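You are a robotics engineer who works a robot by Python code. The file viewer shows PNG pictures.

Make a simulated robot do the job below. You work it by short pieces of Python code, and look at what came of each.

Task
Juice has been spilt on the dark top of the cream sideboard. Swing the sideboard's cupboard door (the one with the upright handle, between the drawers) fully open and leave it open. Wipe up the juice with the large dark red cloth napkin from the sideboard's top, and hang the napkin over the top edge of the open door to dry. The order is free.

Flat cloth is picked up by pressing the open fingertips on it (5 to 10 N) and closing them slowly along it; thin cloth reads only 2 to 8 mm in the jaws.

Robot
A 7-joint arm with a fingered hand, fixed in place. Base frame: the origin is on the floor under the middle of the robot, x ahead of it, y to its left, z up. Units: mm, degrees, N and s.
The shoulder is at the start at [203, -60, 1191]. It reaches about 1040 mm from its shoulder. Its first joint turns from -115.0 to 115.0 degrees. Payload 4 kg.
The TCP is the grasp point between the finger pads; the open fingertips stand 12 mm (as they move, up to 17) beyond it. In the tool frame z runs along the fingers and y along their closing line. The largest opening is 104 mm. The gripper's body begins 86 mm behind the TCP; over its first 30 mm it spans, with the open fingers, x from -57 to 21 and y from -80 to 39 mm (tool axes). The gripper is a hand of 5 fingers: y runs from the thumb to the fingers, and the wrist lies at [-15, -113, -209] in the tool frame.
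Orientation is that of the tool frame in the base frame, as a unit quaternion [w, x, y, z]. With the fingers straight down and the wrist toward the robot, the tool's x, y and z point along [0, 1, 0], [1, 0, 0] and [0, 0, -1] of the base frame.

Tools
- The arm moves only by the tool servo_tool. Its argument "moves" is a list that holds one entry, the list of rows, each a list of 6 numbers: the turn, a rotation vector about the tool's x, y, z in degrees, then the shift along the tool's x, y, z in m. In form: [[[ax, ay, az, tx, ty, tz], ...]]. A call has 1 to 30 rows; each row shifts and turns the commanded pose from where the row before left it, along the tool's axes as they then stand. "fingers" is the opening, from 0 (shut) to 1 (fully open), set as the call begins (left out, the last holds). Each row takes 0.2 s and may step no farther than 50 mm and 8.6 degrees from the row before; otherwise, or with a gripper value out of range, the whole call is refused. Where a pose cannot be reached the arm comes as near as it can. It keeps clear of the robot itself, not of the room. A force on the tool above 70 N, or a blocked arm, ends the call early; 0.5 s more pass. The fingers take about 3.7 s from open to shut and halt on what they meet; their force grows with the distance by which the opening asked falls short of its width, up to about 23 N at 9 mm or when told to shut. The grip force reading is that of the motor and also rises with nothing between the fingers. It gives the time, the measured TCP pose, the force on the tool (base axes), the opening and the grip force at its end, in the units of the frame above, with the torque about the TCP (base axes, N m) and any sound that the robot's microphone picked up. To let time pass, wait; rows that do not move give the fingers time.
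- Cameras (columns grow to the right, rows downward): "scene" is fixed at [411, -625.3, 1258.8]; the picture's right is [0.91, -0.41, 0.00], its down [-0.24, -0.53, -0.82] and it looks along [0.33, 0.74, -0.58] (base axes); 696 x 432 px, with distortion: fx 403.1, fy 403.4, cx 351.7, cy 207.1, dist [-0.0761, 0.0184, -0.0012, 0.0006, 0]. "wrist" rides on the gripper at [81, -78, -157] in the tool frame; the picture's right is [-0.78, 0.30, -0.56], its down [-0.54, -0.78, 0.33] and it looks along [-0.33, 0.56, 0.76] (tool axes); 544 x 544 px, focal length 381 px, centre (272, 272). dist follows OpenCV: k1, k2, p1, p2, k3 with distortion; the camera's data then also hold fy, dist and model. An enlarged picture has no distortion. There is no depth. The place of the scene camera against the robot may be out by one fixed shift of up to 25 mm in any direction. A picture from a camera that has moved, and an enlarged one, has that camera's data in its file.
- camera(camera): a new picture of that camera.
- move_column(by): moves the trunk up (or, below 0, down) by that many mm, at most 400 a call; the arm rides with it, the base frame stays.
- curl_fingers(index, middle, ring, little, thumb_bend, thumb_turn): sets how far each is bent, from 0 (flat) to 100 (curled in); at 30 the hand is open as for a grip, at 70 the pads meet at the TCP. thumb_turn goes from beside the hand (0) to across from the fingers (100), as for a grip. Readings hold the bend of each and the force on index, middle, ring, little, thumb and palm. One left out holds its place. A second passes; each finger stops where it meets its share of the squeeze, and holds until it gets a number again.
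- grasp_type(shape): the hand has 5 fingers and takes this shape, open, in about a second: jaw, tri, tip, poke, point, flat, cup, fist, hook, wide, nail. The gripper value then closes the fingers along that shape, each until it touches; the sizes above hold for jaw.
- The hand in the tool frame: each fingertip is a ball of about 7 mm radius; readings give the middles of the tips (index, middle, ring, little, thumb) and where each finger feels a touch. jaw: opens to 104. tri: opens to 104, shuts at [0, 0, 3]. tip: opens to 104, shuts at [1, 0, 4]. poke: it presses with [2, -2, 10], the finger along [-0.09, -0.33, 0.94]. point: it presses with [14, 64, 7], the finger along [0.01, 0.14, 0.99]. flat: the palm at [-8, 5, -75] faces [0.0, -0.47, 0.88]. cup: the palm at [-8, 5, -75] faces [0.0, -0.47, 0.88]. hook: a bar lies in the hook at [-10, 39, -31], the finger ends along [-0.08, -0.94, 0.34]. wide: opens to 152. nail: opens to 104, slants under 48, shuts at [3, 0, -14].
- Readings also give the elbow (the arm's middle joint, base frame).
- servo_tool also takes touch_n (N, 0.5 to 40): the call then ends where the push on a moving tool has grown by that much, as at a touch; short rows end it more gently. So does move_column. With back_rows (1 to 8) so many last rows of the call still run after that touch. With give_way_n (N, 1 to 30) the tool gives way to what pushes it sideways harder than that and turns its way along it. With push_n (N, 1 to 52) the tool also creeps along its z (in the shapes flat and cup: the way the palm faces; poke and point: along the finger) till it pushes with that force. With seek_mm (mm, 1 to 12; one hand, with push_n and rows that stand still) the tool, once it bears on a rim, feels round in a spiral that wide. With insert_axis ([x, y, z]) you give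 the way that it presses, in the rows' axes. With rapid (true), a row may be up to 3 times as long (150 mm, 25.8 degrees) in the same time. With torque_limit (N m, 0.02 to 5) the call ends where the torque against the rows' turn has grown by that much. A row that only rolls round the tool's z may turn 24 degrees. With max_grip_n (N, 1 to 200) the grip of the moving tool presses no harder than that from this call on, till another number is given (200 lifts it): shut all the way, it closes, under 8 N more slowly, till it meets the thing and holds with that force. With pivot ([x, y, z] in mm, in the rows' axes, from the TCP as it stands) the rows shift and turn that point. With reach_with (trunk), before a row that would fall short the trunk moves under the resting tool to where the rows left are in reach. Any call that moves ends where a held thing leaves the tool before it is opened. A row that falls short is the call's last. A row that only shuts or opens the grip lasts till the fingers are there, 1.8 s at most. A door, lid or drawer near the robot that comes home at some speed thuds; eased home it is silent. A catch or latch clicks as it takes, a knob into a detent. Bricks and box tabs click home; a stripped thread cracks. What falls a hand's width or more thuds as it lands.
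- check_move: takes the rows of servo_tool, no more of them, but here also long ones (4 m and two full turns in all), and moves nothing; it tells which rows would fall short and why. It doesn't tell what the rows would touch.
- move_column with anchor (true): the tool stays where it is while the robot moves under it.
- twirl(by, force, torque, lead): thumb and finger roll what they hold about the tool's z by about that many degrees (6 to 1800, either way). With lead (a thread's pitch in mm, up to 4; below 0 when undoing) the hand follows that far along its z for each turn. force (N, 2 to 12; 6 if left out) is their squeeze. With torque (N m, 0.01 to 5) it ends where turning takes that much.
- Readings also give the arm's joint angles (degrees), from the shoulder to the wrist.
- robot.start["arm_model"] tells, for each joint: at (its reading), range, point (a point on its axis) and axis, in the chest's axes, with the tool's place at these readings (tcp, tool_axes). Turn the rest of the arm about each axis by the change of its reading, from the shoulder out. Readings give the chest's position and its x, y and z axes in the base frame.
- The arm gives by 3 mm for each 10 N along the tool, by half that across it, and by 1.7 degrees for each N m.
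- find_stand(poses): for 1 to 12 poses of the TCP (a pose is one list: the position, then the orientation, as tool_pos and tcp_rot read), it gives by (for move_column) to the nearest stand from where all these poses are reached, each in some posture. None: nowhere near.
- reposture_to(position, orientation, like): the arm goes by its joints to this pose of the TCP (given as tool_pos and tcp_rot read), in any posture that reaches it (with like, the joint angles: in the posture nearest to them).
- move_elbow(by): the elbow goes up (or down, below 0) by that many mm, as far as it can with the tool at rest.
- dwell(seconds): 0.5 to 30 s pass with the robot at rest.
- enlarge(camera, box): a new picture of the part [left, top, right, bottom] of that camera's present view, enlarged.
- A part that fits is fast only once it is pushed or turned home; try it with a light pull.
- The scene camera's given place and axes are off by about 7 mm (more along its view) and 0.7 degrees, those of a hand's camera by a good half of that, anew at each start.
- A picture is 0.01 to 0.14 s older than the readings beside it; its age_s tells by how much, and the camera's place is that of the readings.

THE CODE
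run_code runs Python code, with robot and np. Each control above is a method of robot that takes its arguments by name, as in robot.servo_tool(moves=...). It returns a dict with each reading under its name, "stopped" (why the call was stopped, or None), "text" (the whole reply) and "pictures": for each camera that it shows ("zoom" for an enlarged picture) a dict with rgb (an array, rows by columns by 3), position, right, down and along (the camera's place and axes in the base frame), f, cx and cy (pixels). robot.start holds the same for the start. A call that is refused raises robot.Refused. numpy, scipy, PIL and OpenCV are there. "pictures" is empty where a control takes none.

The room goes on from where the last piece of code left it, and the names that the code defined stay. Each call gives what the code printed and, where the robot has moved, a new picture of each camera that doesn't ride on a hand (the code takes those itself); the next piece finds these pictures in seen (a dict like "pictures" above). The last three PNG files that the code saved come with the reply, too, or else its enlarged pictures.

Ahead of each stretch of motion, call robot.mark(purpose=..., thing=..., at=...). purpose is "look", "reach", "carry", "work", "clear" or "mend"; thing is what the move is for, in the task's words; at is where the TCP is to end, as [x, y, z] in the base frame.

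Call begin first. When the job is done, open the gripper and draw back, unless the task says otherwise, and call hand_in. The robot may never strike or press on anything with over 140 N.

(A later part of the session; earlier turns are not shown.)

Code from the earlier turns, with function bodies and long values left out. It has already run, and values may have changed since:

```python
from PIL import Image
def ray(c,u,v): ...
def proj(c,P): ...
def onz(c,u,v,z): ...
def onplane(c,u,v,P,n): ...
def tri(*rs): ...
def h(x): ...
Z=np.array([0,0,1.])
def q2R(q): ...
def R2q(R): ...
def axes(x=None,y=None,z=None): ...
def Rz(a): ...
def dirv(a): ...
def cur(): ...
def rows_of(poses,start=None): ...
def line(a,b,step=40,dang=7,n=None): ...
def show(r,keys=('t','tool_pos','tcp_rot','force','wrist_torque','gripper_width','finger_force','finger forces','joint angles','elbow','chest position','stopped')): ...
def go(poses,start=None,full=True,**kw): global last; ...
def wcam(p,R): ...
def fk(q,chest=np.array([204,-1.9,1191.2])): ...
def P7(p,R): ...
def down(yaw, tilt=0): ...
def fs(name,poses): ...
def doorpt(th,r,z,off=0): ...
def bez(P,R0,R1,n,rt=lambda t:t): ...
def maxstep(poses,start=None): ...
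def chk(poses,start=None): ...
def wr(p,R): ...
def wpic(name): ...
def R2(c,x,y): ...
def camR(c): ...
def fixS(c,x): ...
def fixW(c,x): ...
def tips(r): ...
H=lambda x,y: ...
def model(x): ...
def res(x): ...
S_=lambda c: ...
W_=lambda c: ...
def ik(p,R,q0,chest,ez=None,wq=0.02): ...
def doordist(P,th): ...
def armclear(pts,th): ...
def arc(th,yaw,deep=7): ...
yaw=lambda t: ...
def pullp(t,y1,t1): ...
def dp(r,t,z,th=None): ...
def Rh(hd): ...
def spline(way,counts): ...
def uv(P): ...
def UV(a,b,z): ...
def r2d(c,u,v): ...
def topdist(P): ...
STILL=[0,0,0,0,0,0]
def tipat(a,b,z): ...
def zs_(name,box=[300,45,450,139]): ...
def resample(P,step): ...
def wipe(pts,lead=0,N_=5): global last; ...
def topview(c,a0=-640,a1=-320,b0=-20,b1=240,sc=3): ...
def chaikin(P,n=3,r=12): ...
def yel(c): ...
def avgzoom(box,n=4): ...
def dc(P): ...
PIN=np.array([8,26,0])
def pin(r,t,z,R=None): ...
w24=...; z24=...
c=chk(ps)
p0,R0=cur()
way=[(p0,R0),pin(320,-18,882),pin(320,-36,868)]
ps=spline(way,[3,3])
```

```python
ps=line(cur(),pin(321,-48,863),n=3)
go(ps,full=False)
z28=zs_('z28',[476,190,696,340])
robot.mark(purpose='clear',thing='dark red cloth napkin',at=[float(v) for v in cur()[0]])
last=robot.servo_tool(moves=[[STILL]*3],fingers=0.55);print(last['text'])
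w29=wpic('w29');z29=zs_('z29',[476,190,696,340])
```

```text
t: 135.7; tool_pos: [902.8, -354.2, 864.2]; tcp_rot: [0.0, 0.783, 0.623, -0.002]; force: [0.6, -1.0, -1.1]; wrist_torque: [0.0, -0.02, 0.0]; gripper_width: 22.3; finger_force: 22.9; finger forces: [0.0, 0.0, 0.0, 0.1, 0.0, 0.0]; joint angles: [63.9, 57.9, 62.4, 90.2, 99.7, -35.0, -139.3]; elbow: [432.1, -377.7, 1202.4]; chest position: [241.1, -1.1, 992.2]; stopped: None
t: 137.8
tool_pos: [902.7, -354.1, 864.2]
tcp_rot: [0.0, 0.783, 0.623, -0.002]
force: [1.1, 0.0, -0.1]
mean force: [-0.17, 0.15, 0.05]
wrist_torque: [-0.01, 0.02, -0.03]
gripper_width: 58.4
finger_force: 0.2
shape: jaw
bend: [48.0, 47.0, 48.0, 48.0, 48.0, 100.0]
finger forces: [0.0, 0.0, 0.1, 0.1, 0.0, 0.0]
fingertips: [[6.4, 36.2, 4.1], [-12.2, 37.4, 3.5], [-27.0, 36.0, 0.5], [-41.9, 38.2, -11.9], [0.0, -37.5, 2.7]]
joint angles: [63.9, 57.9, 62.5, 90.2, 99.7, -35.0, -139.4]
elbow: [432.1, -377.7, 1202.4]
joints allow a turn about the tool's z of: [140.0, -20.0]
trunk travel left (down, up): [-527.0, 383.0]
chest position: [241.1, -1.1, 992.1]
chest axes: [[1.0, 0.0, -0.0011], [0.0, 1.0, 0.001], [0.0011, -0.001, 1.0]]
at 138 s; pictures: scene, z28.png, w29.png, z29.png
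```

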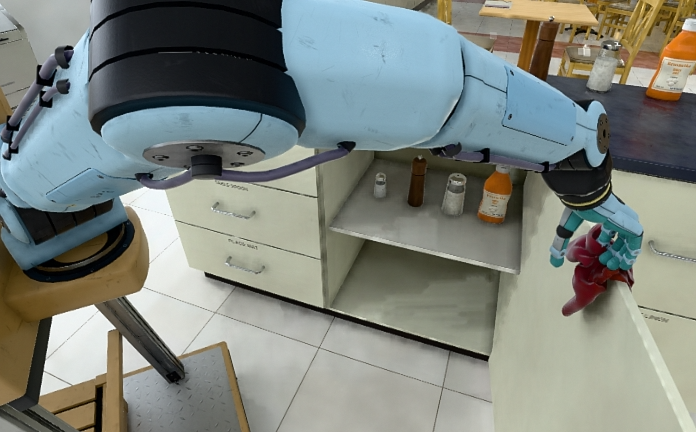

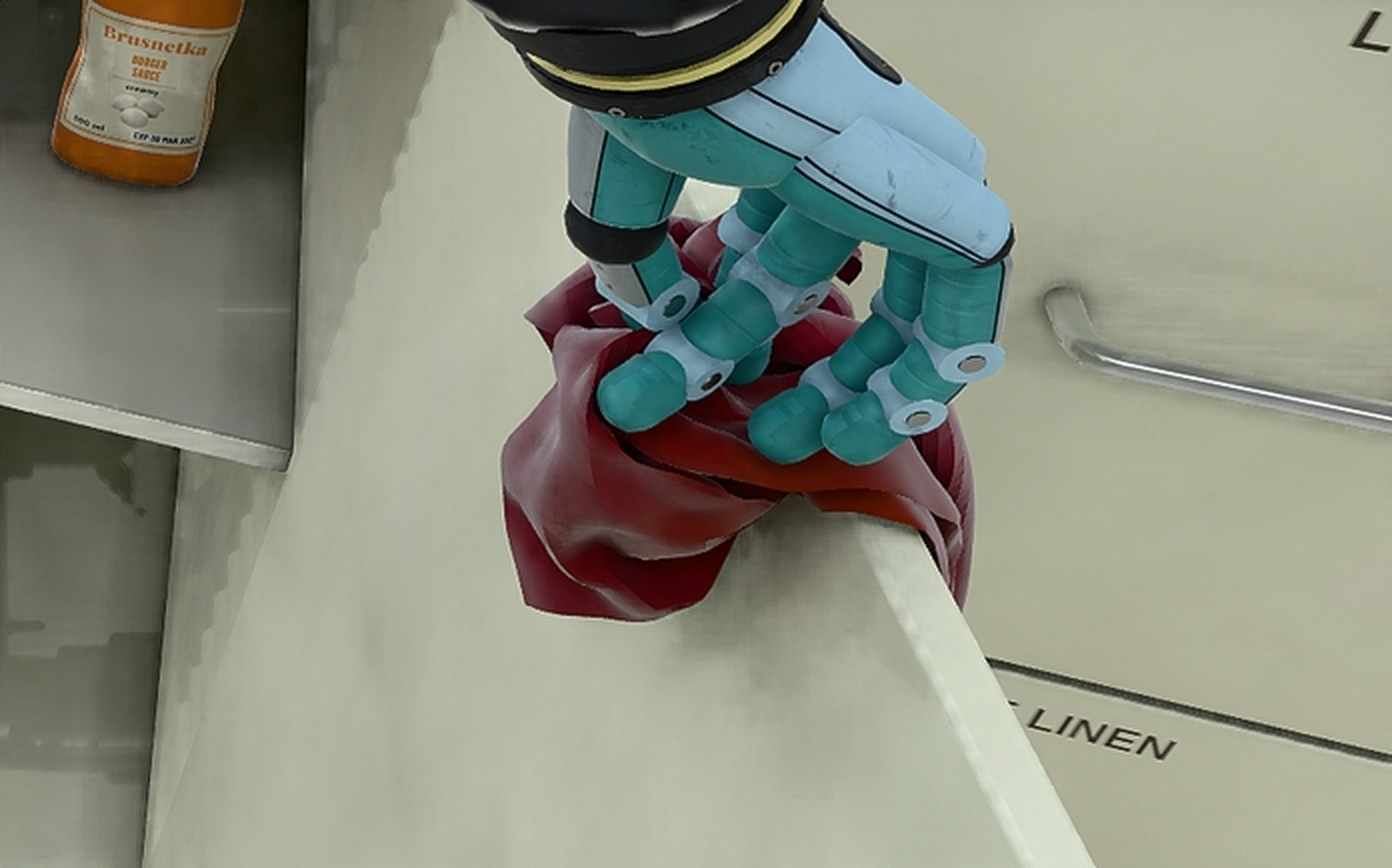

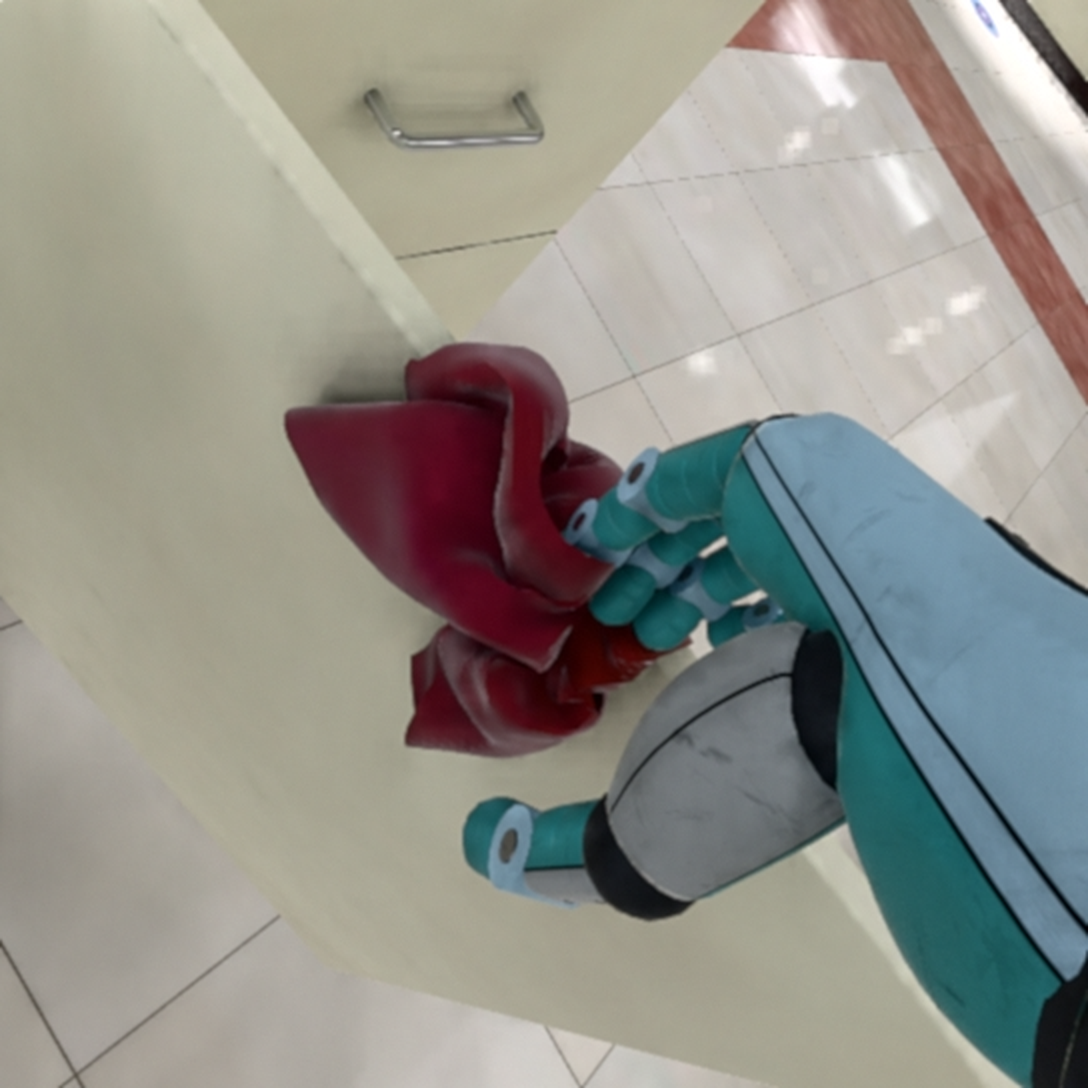

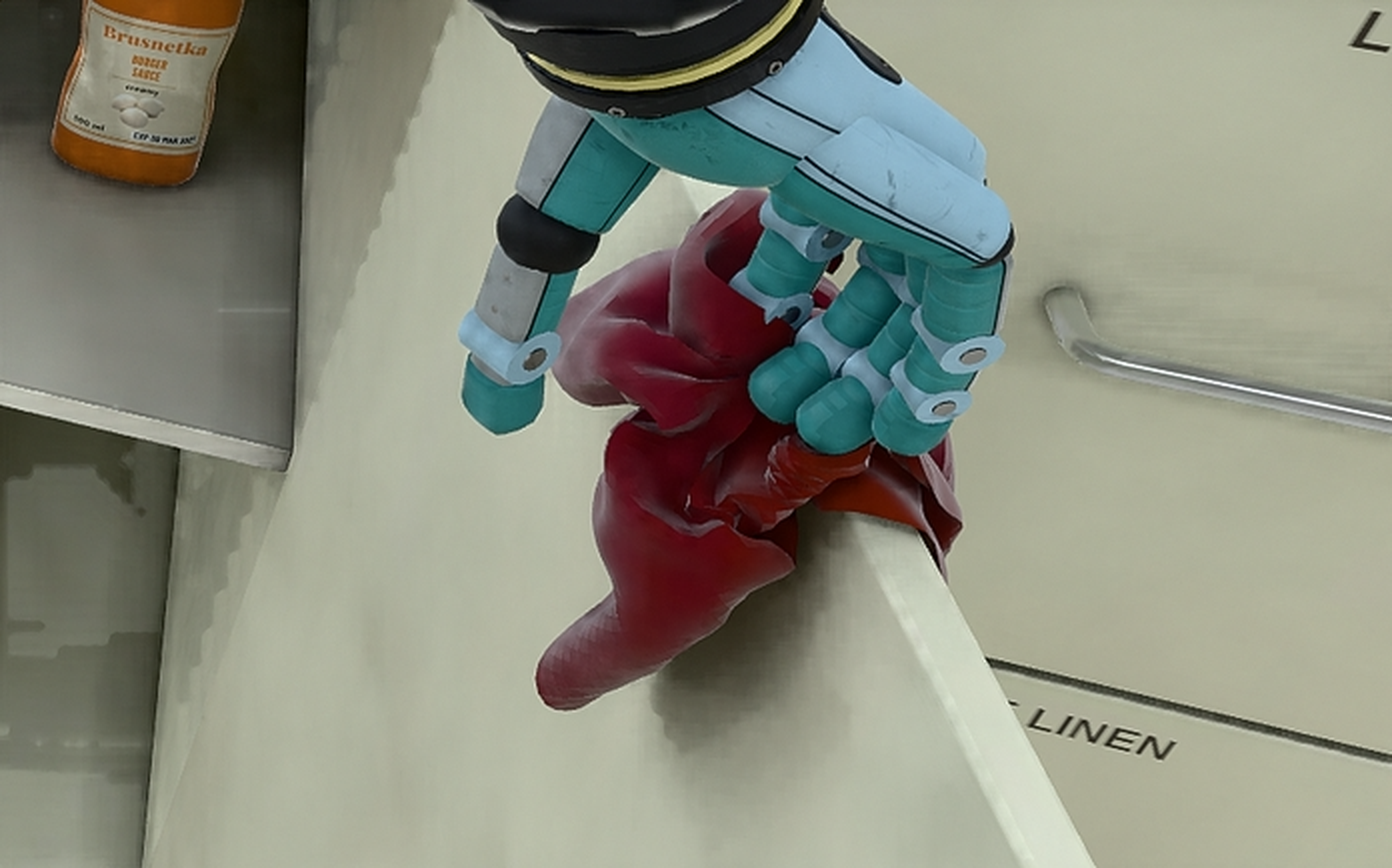

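```python
p0,R0=cur();yy=R0.apply([0,1,0])
ps=[(p0+dz*Z+dy*yy,R0) for dz,dy in [(4,2),(9,4),(15,7),(22,9),(31,11),(43,12),(58,12),(76,10),(94,6),(108,2),(115,0)]]
robot.mark(purpose='clear',thing='dark red cloth napkin',at=[float(v) for v in ps[-1][0]])
go(ps,full=False,fingers=0.7)
w30=wpic('w30');z30=zs_('z30',[476,190,696,340])
```

```text
t: 141.1; tool_pos: [902.9, -354.5, 979.2]; tcp_rot: [0.0, 0.783, 0.623, -0.002]; force: [-0.3, 0.8, -0.2]; wrist_torque: [-0.02, 0.0, 0.01]; gripper_width: 73.1; finger_force: 0.0; finger forces: [0.1, 0.0, 0.1, 0.1, 0.0, 0.1]; joint angles: [66.5, 53.4, 72.1, 84.4, 111.0, -45.7, -150.1]; elbow: [413.1, -361.8, 1234.9]; chest position: [241.1, -1.1, 992.2]; stopped: None
at 141 s; pictures: scene, w30.png, z30.png
```

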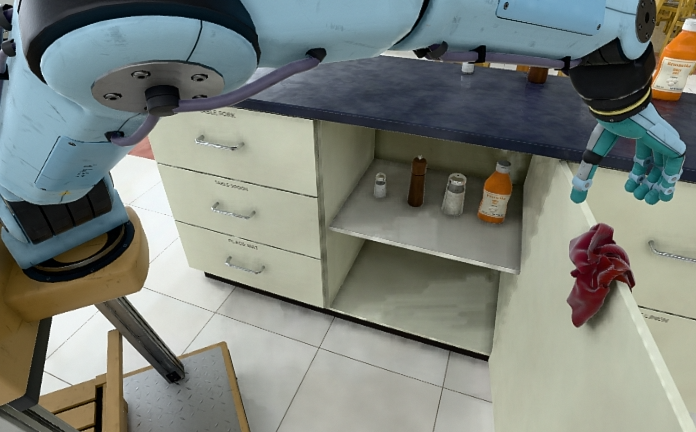

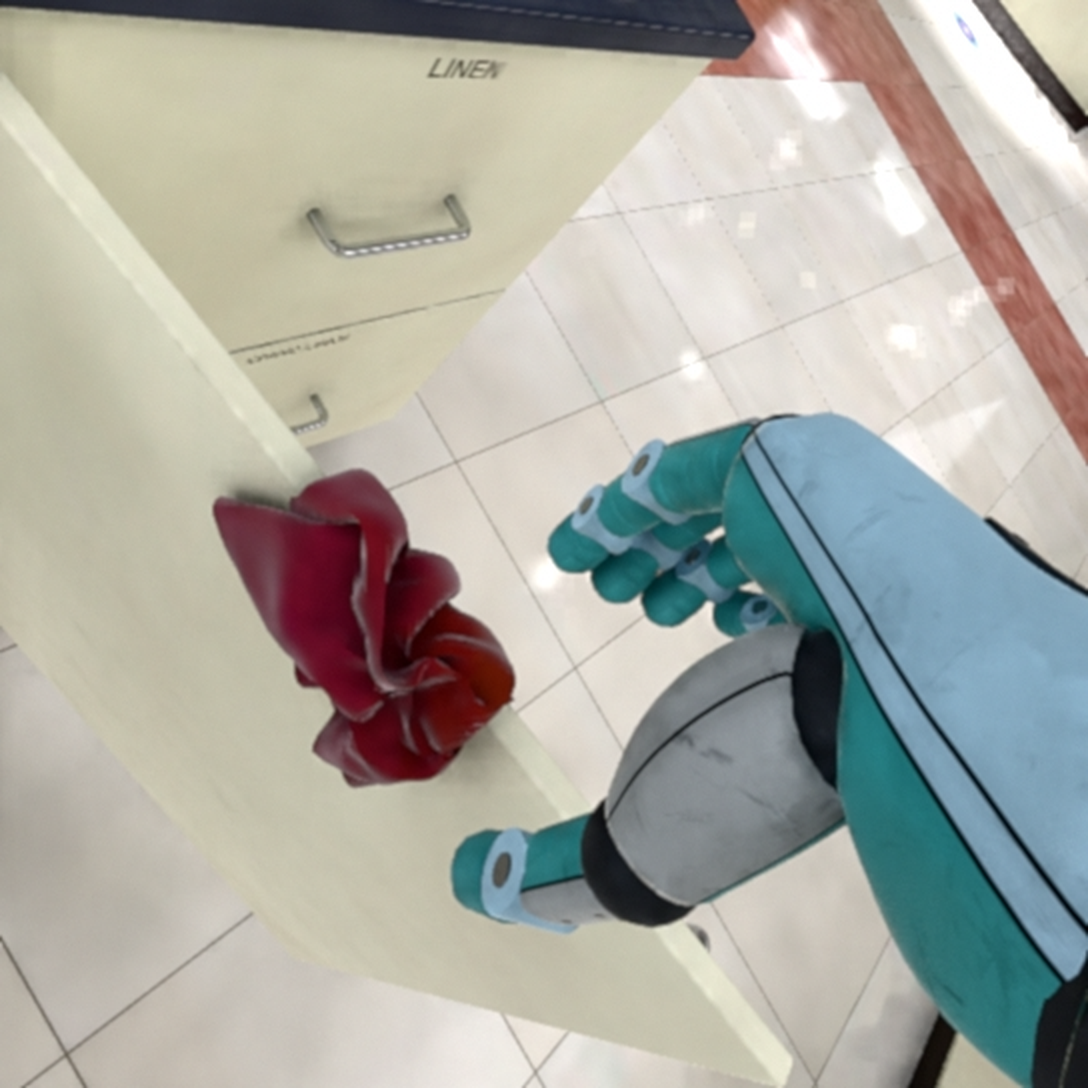

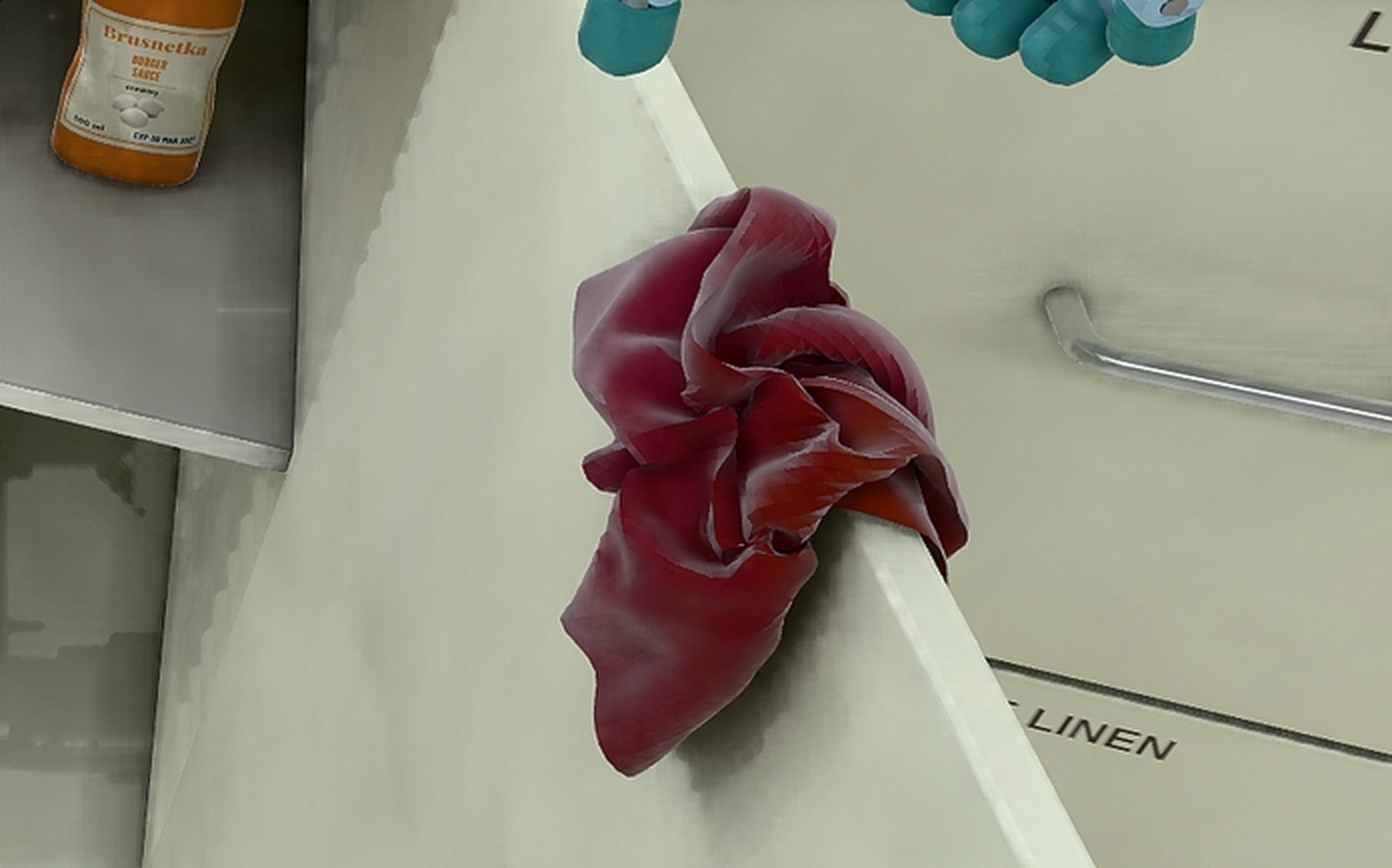

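```python
last=robot.dwell(seconds=3)
z31=zs_('z31',[476,190,696,340])
def red(z): a=z['rgb'].astype(int);return (a[...,0]>1.5*a[...,1])&(a[...,0]>25)&(np.arange(a.shape[1])>200)
print(red(z30).sum(),red(z31).sum(),(red(z30)^red(z31)).sum())
for n_,a,b in [('NL',(217,500),(578,285)),('mid',(297,682),(585,468)),('NR',(352,785),(628,775)),('NR2',(314,748),(561,620)),('apex',(385,690),(690,400)),('apex2',(450,672),(790,378)),('top',(358,470),(755,187)),('side',(455,755),(815,560)),('thumb',(365,720),(640,460))]:
    P,e=tri(R2(W_(w30),*a),R2(S_(z30),*b));print(n_,dc(P),e)
zw=robot.enlarge(camera='wrist',box=[85,215,285,415])['pictures']['zoom'];Image.fromarray((255*(zw['rgb']/255.)**0.65).astype(np.uint8)).resize((1088,1088),Image.LANCZOS).save('zw3.png')
for p in [(0,70),(290,432),(585,803),(793,1060)]: print(dc(onz(W_(w30),*H(*p),843.3)))
```

```text
27251 27170 379
NL [216.754 -30.962 795.974] [2.6, 2.6]
mid [304.508 -53.43  795.827] [0.1, 0.1]
NR [367.355 -42.549 738.369] [2.3, 2.3]
NR2 [335.502 -56.999 764.203] [1.0, 1.0]
apex [327.353 -46.84  845.459] [1.0, 1.0]
apex2 [337.    -30.735 865.411] [2.1, 2.1]
top [249.551  -9.342 865.775] [5.2, 5.2]
side [371.978 -30.558 833.391] [3.5, 3.5]
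thumb [333.274 -54.593 827.206] [1.6, 1.6]
[ 33.77   -3.868 843.3  ]
[217.279  -3.826 843.3  ]
[428.853  -4.681 843.3  ]
[593.991  -3.779 843.3  ]
at 144 s; pictures: scene, z31.png, zw3.png
```

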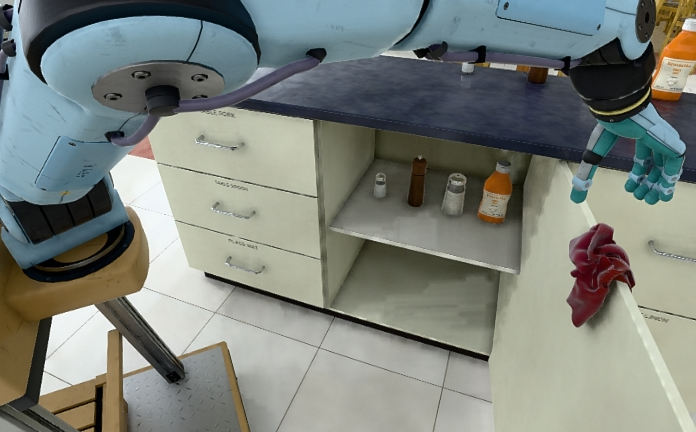

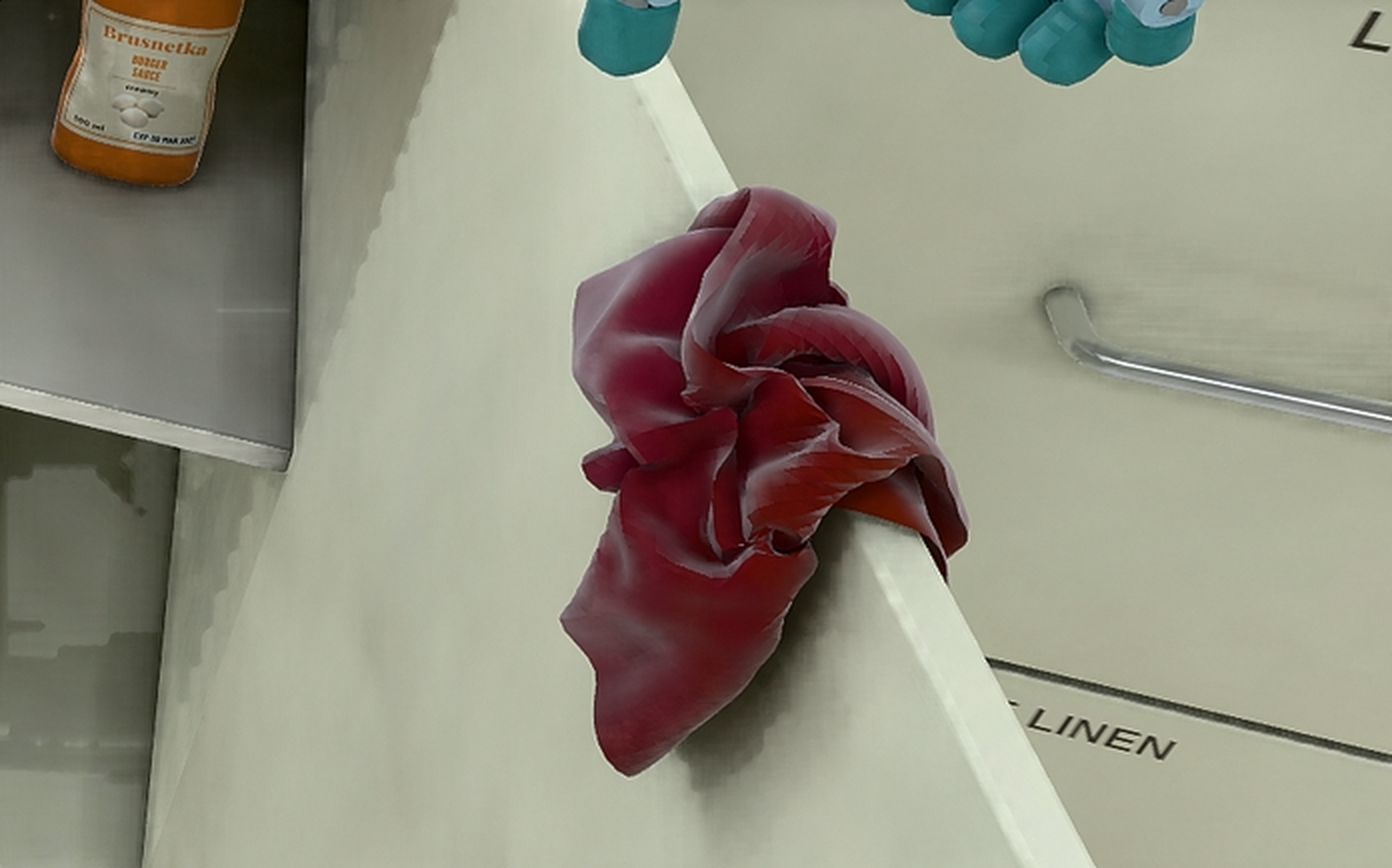

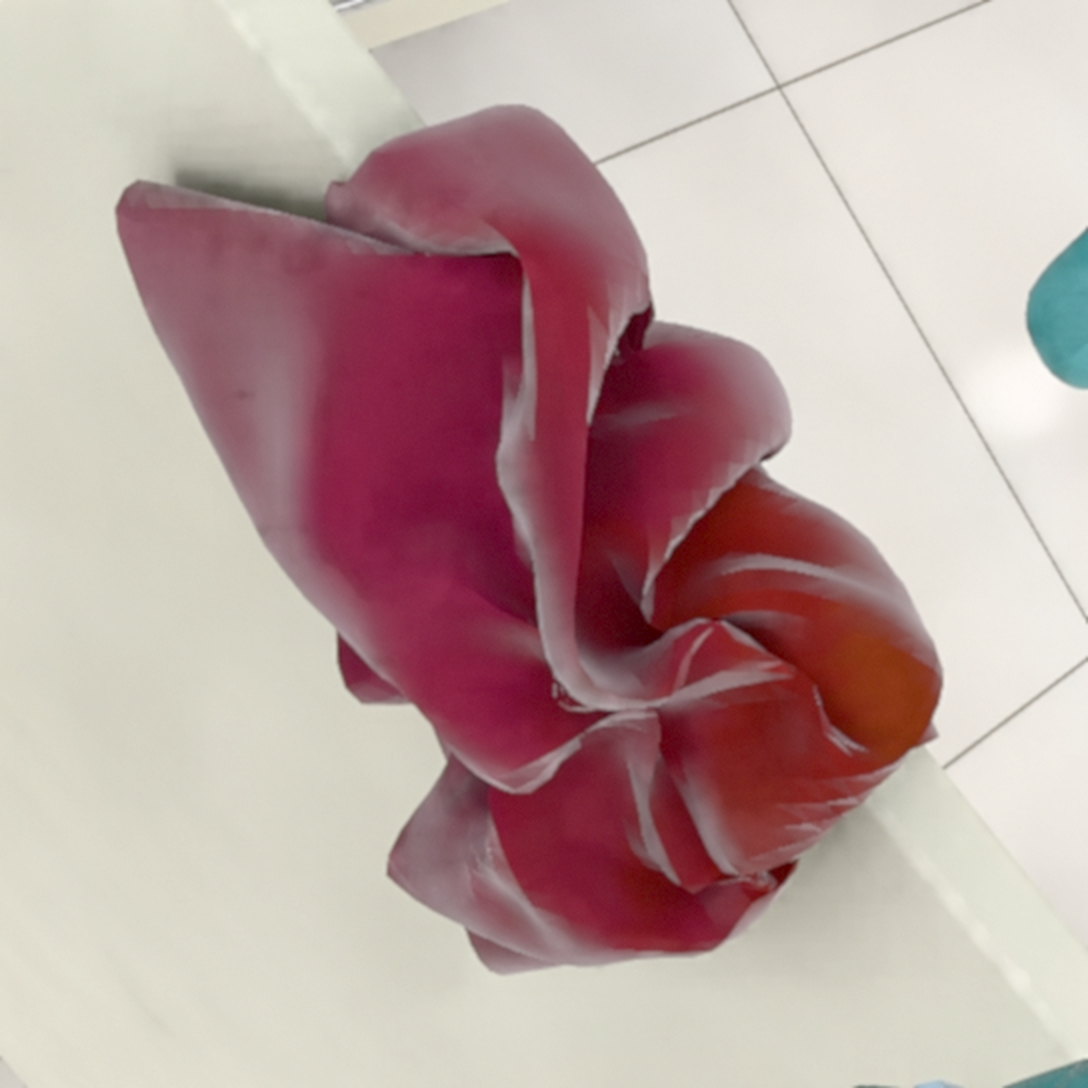

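```python
p0,R0=cur();e=np.array([770,-300,1045.])
ps=[(p0+(e-p0)*(0.5-0.5*np.cos(np.pi*t)),R0) for t in np.arange(1,8)/7]
c=chk(ps);print(c)
robot.mark(purpose='clear',thing='dark red cloth napkin',at=[float(v) for v in e])
go(ps,full=False,fingers=1.0)
z32=zs_('z32',[476,190,696,340]);print((red(z32)^red(z31)).sum())
z33=zs_('z33',[230,20,490,180])
w33=wpic('w33')
```

```text
every row is in reach
t: 146.2; tool_pos: [768.8, -298.3, 1044.5]; tcp_rot: [0.0, 0.783, 0.623, -0.002]; force: [0.2, -1.0, -0.2]; wrist_torque: [0.03, 0.01, 0.0]; gripper_width: 96.6; finger_force: 0.1; finger forces: [0.1, 0.0, 0.1, 0.0, 0.0, 0.0]; joint angles: [88.9, 38.6, 87.4, 107.1, 119.2, -42.3, -145.8]; elbow: [284.2, -328.1, 1320.1]; chest position: [240.8, -0.1, 991.1]; stopped: None
307
at 148 s; pictures: scene, z32.png, z33.png, w33.png
```

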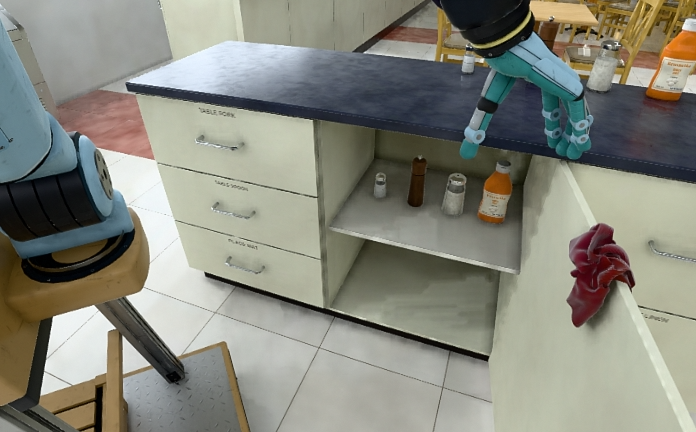

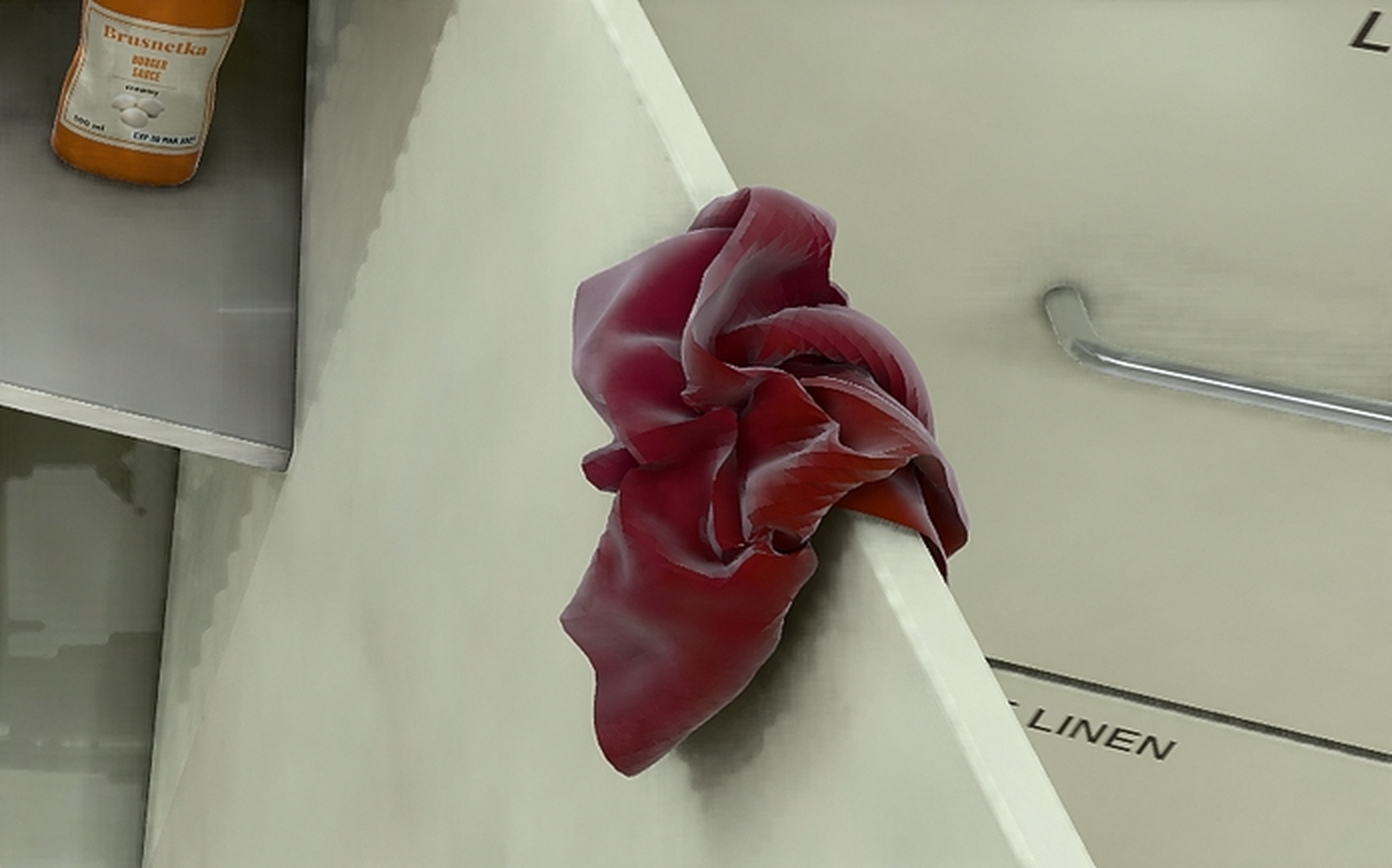

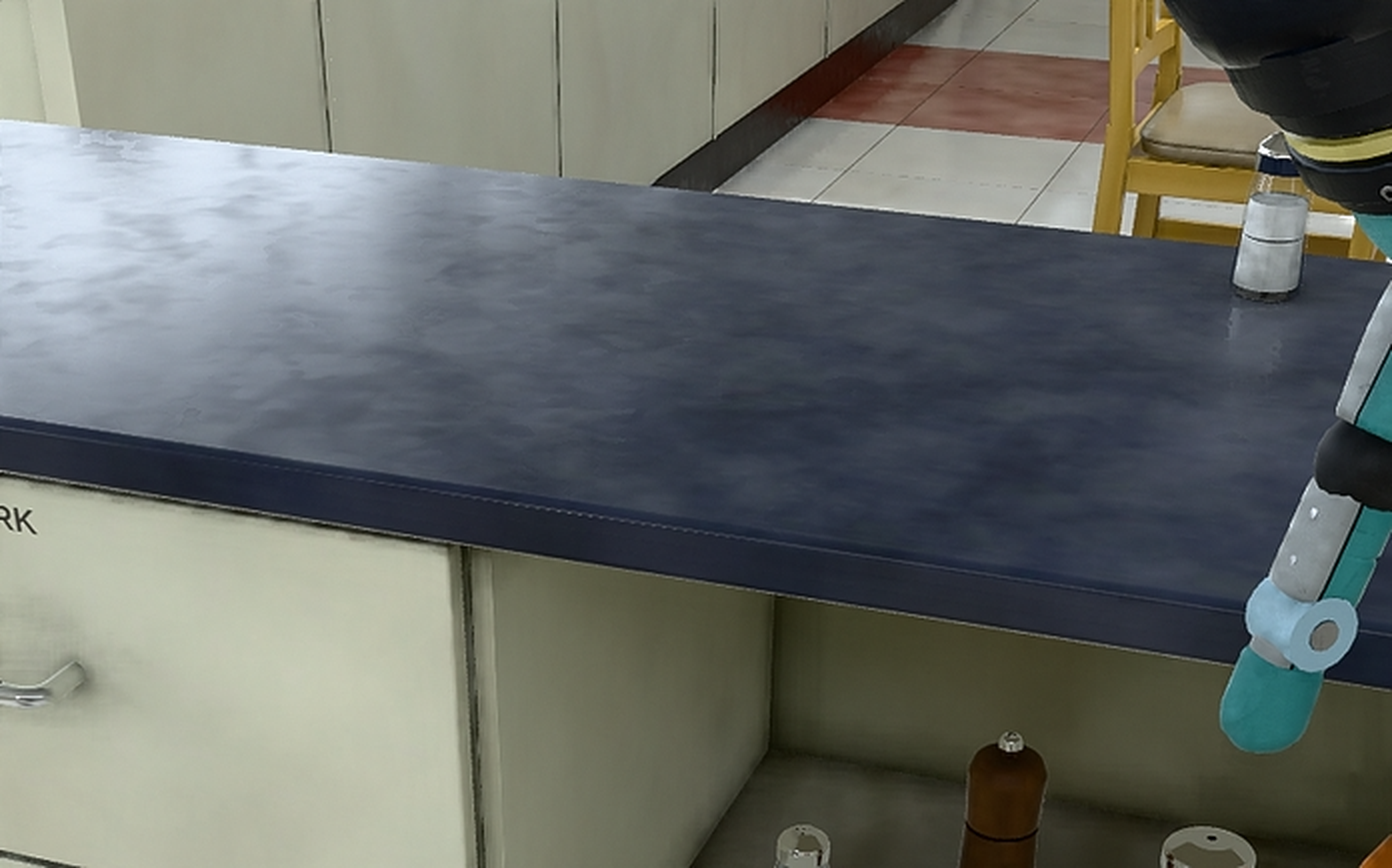

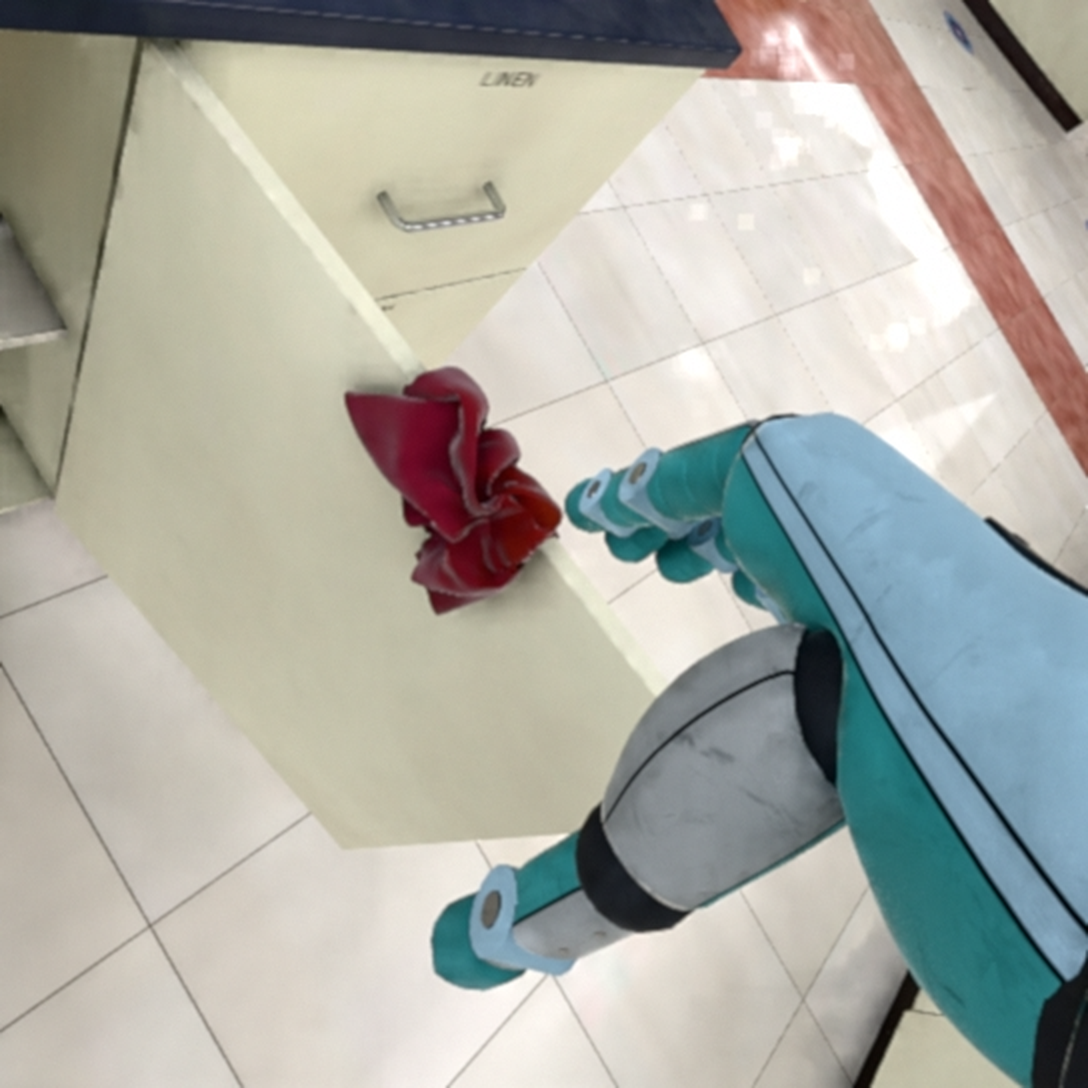

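Request:
hand_in()

```text
Handed in.
```

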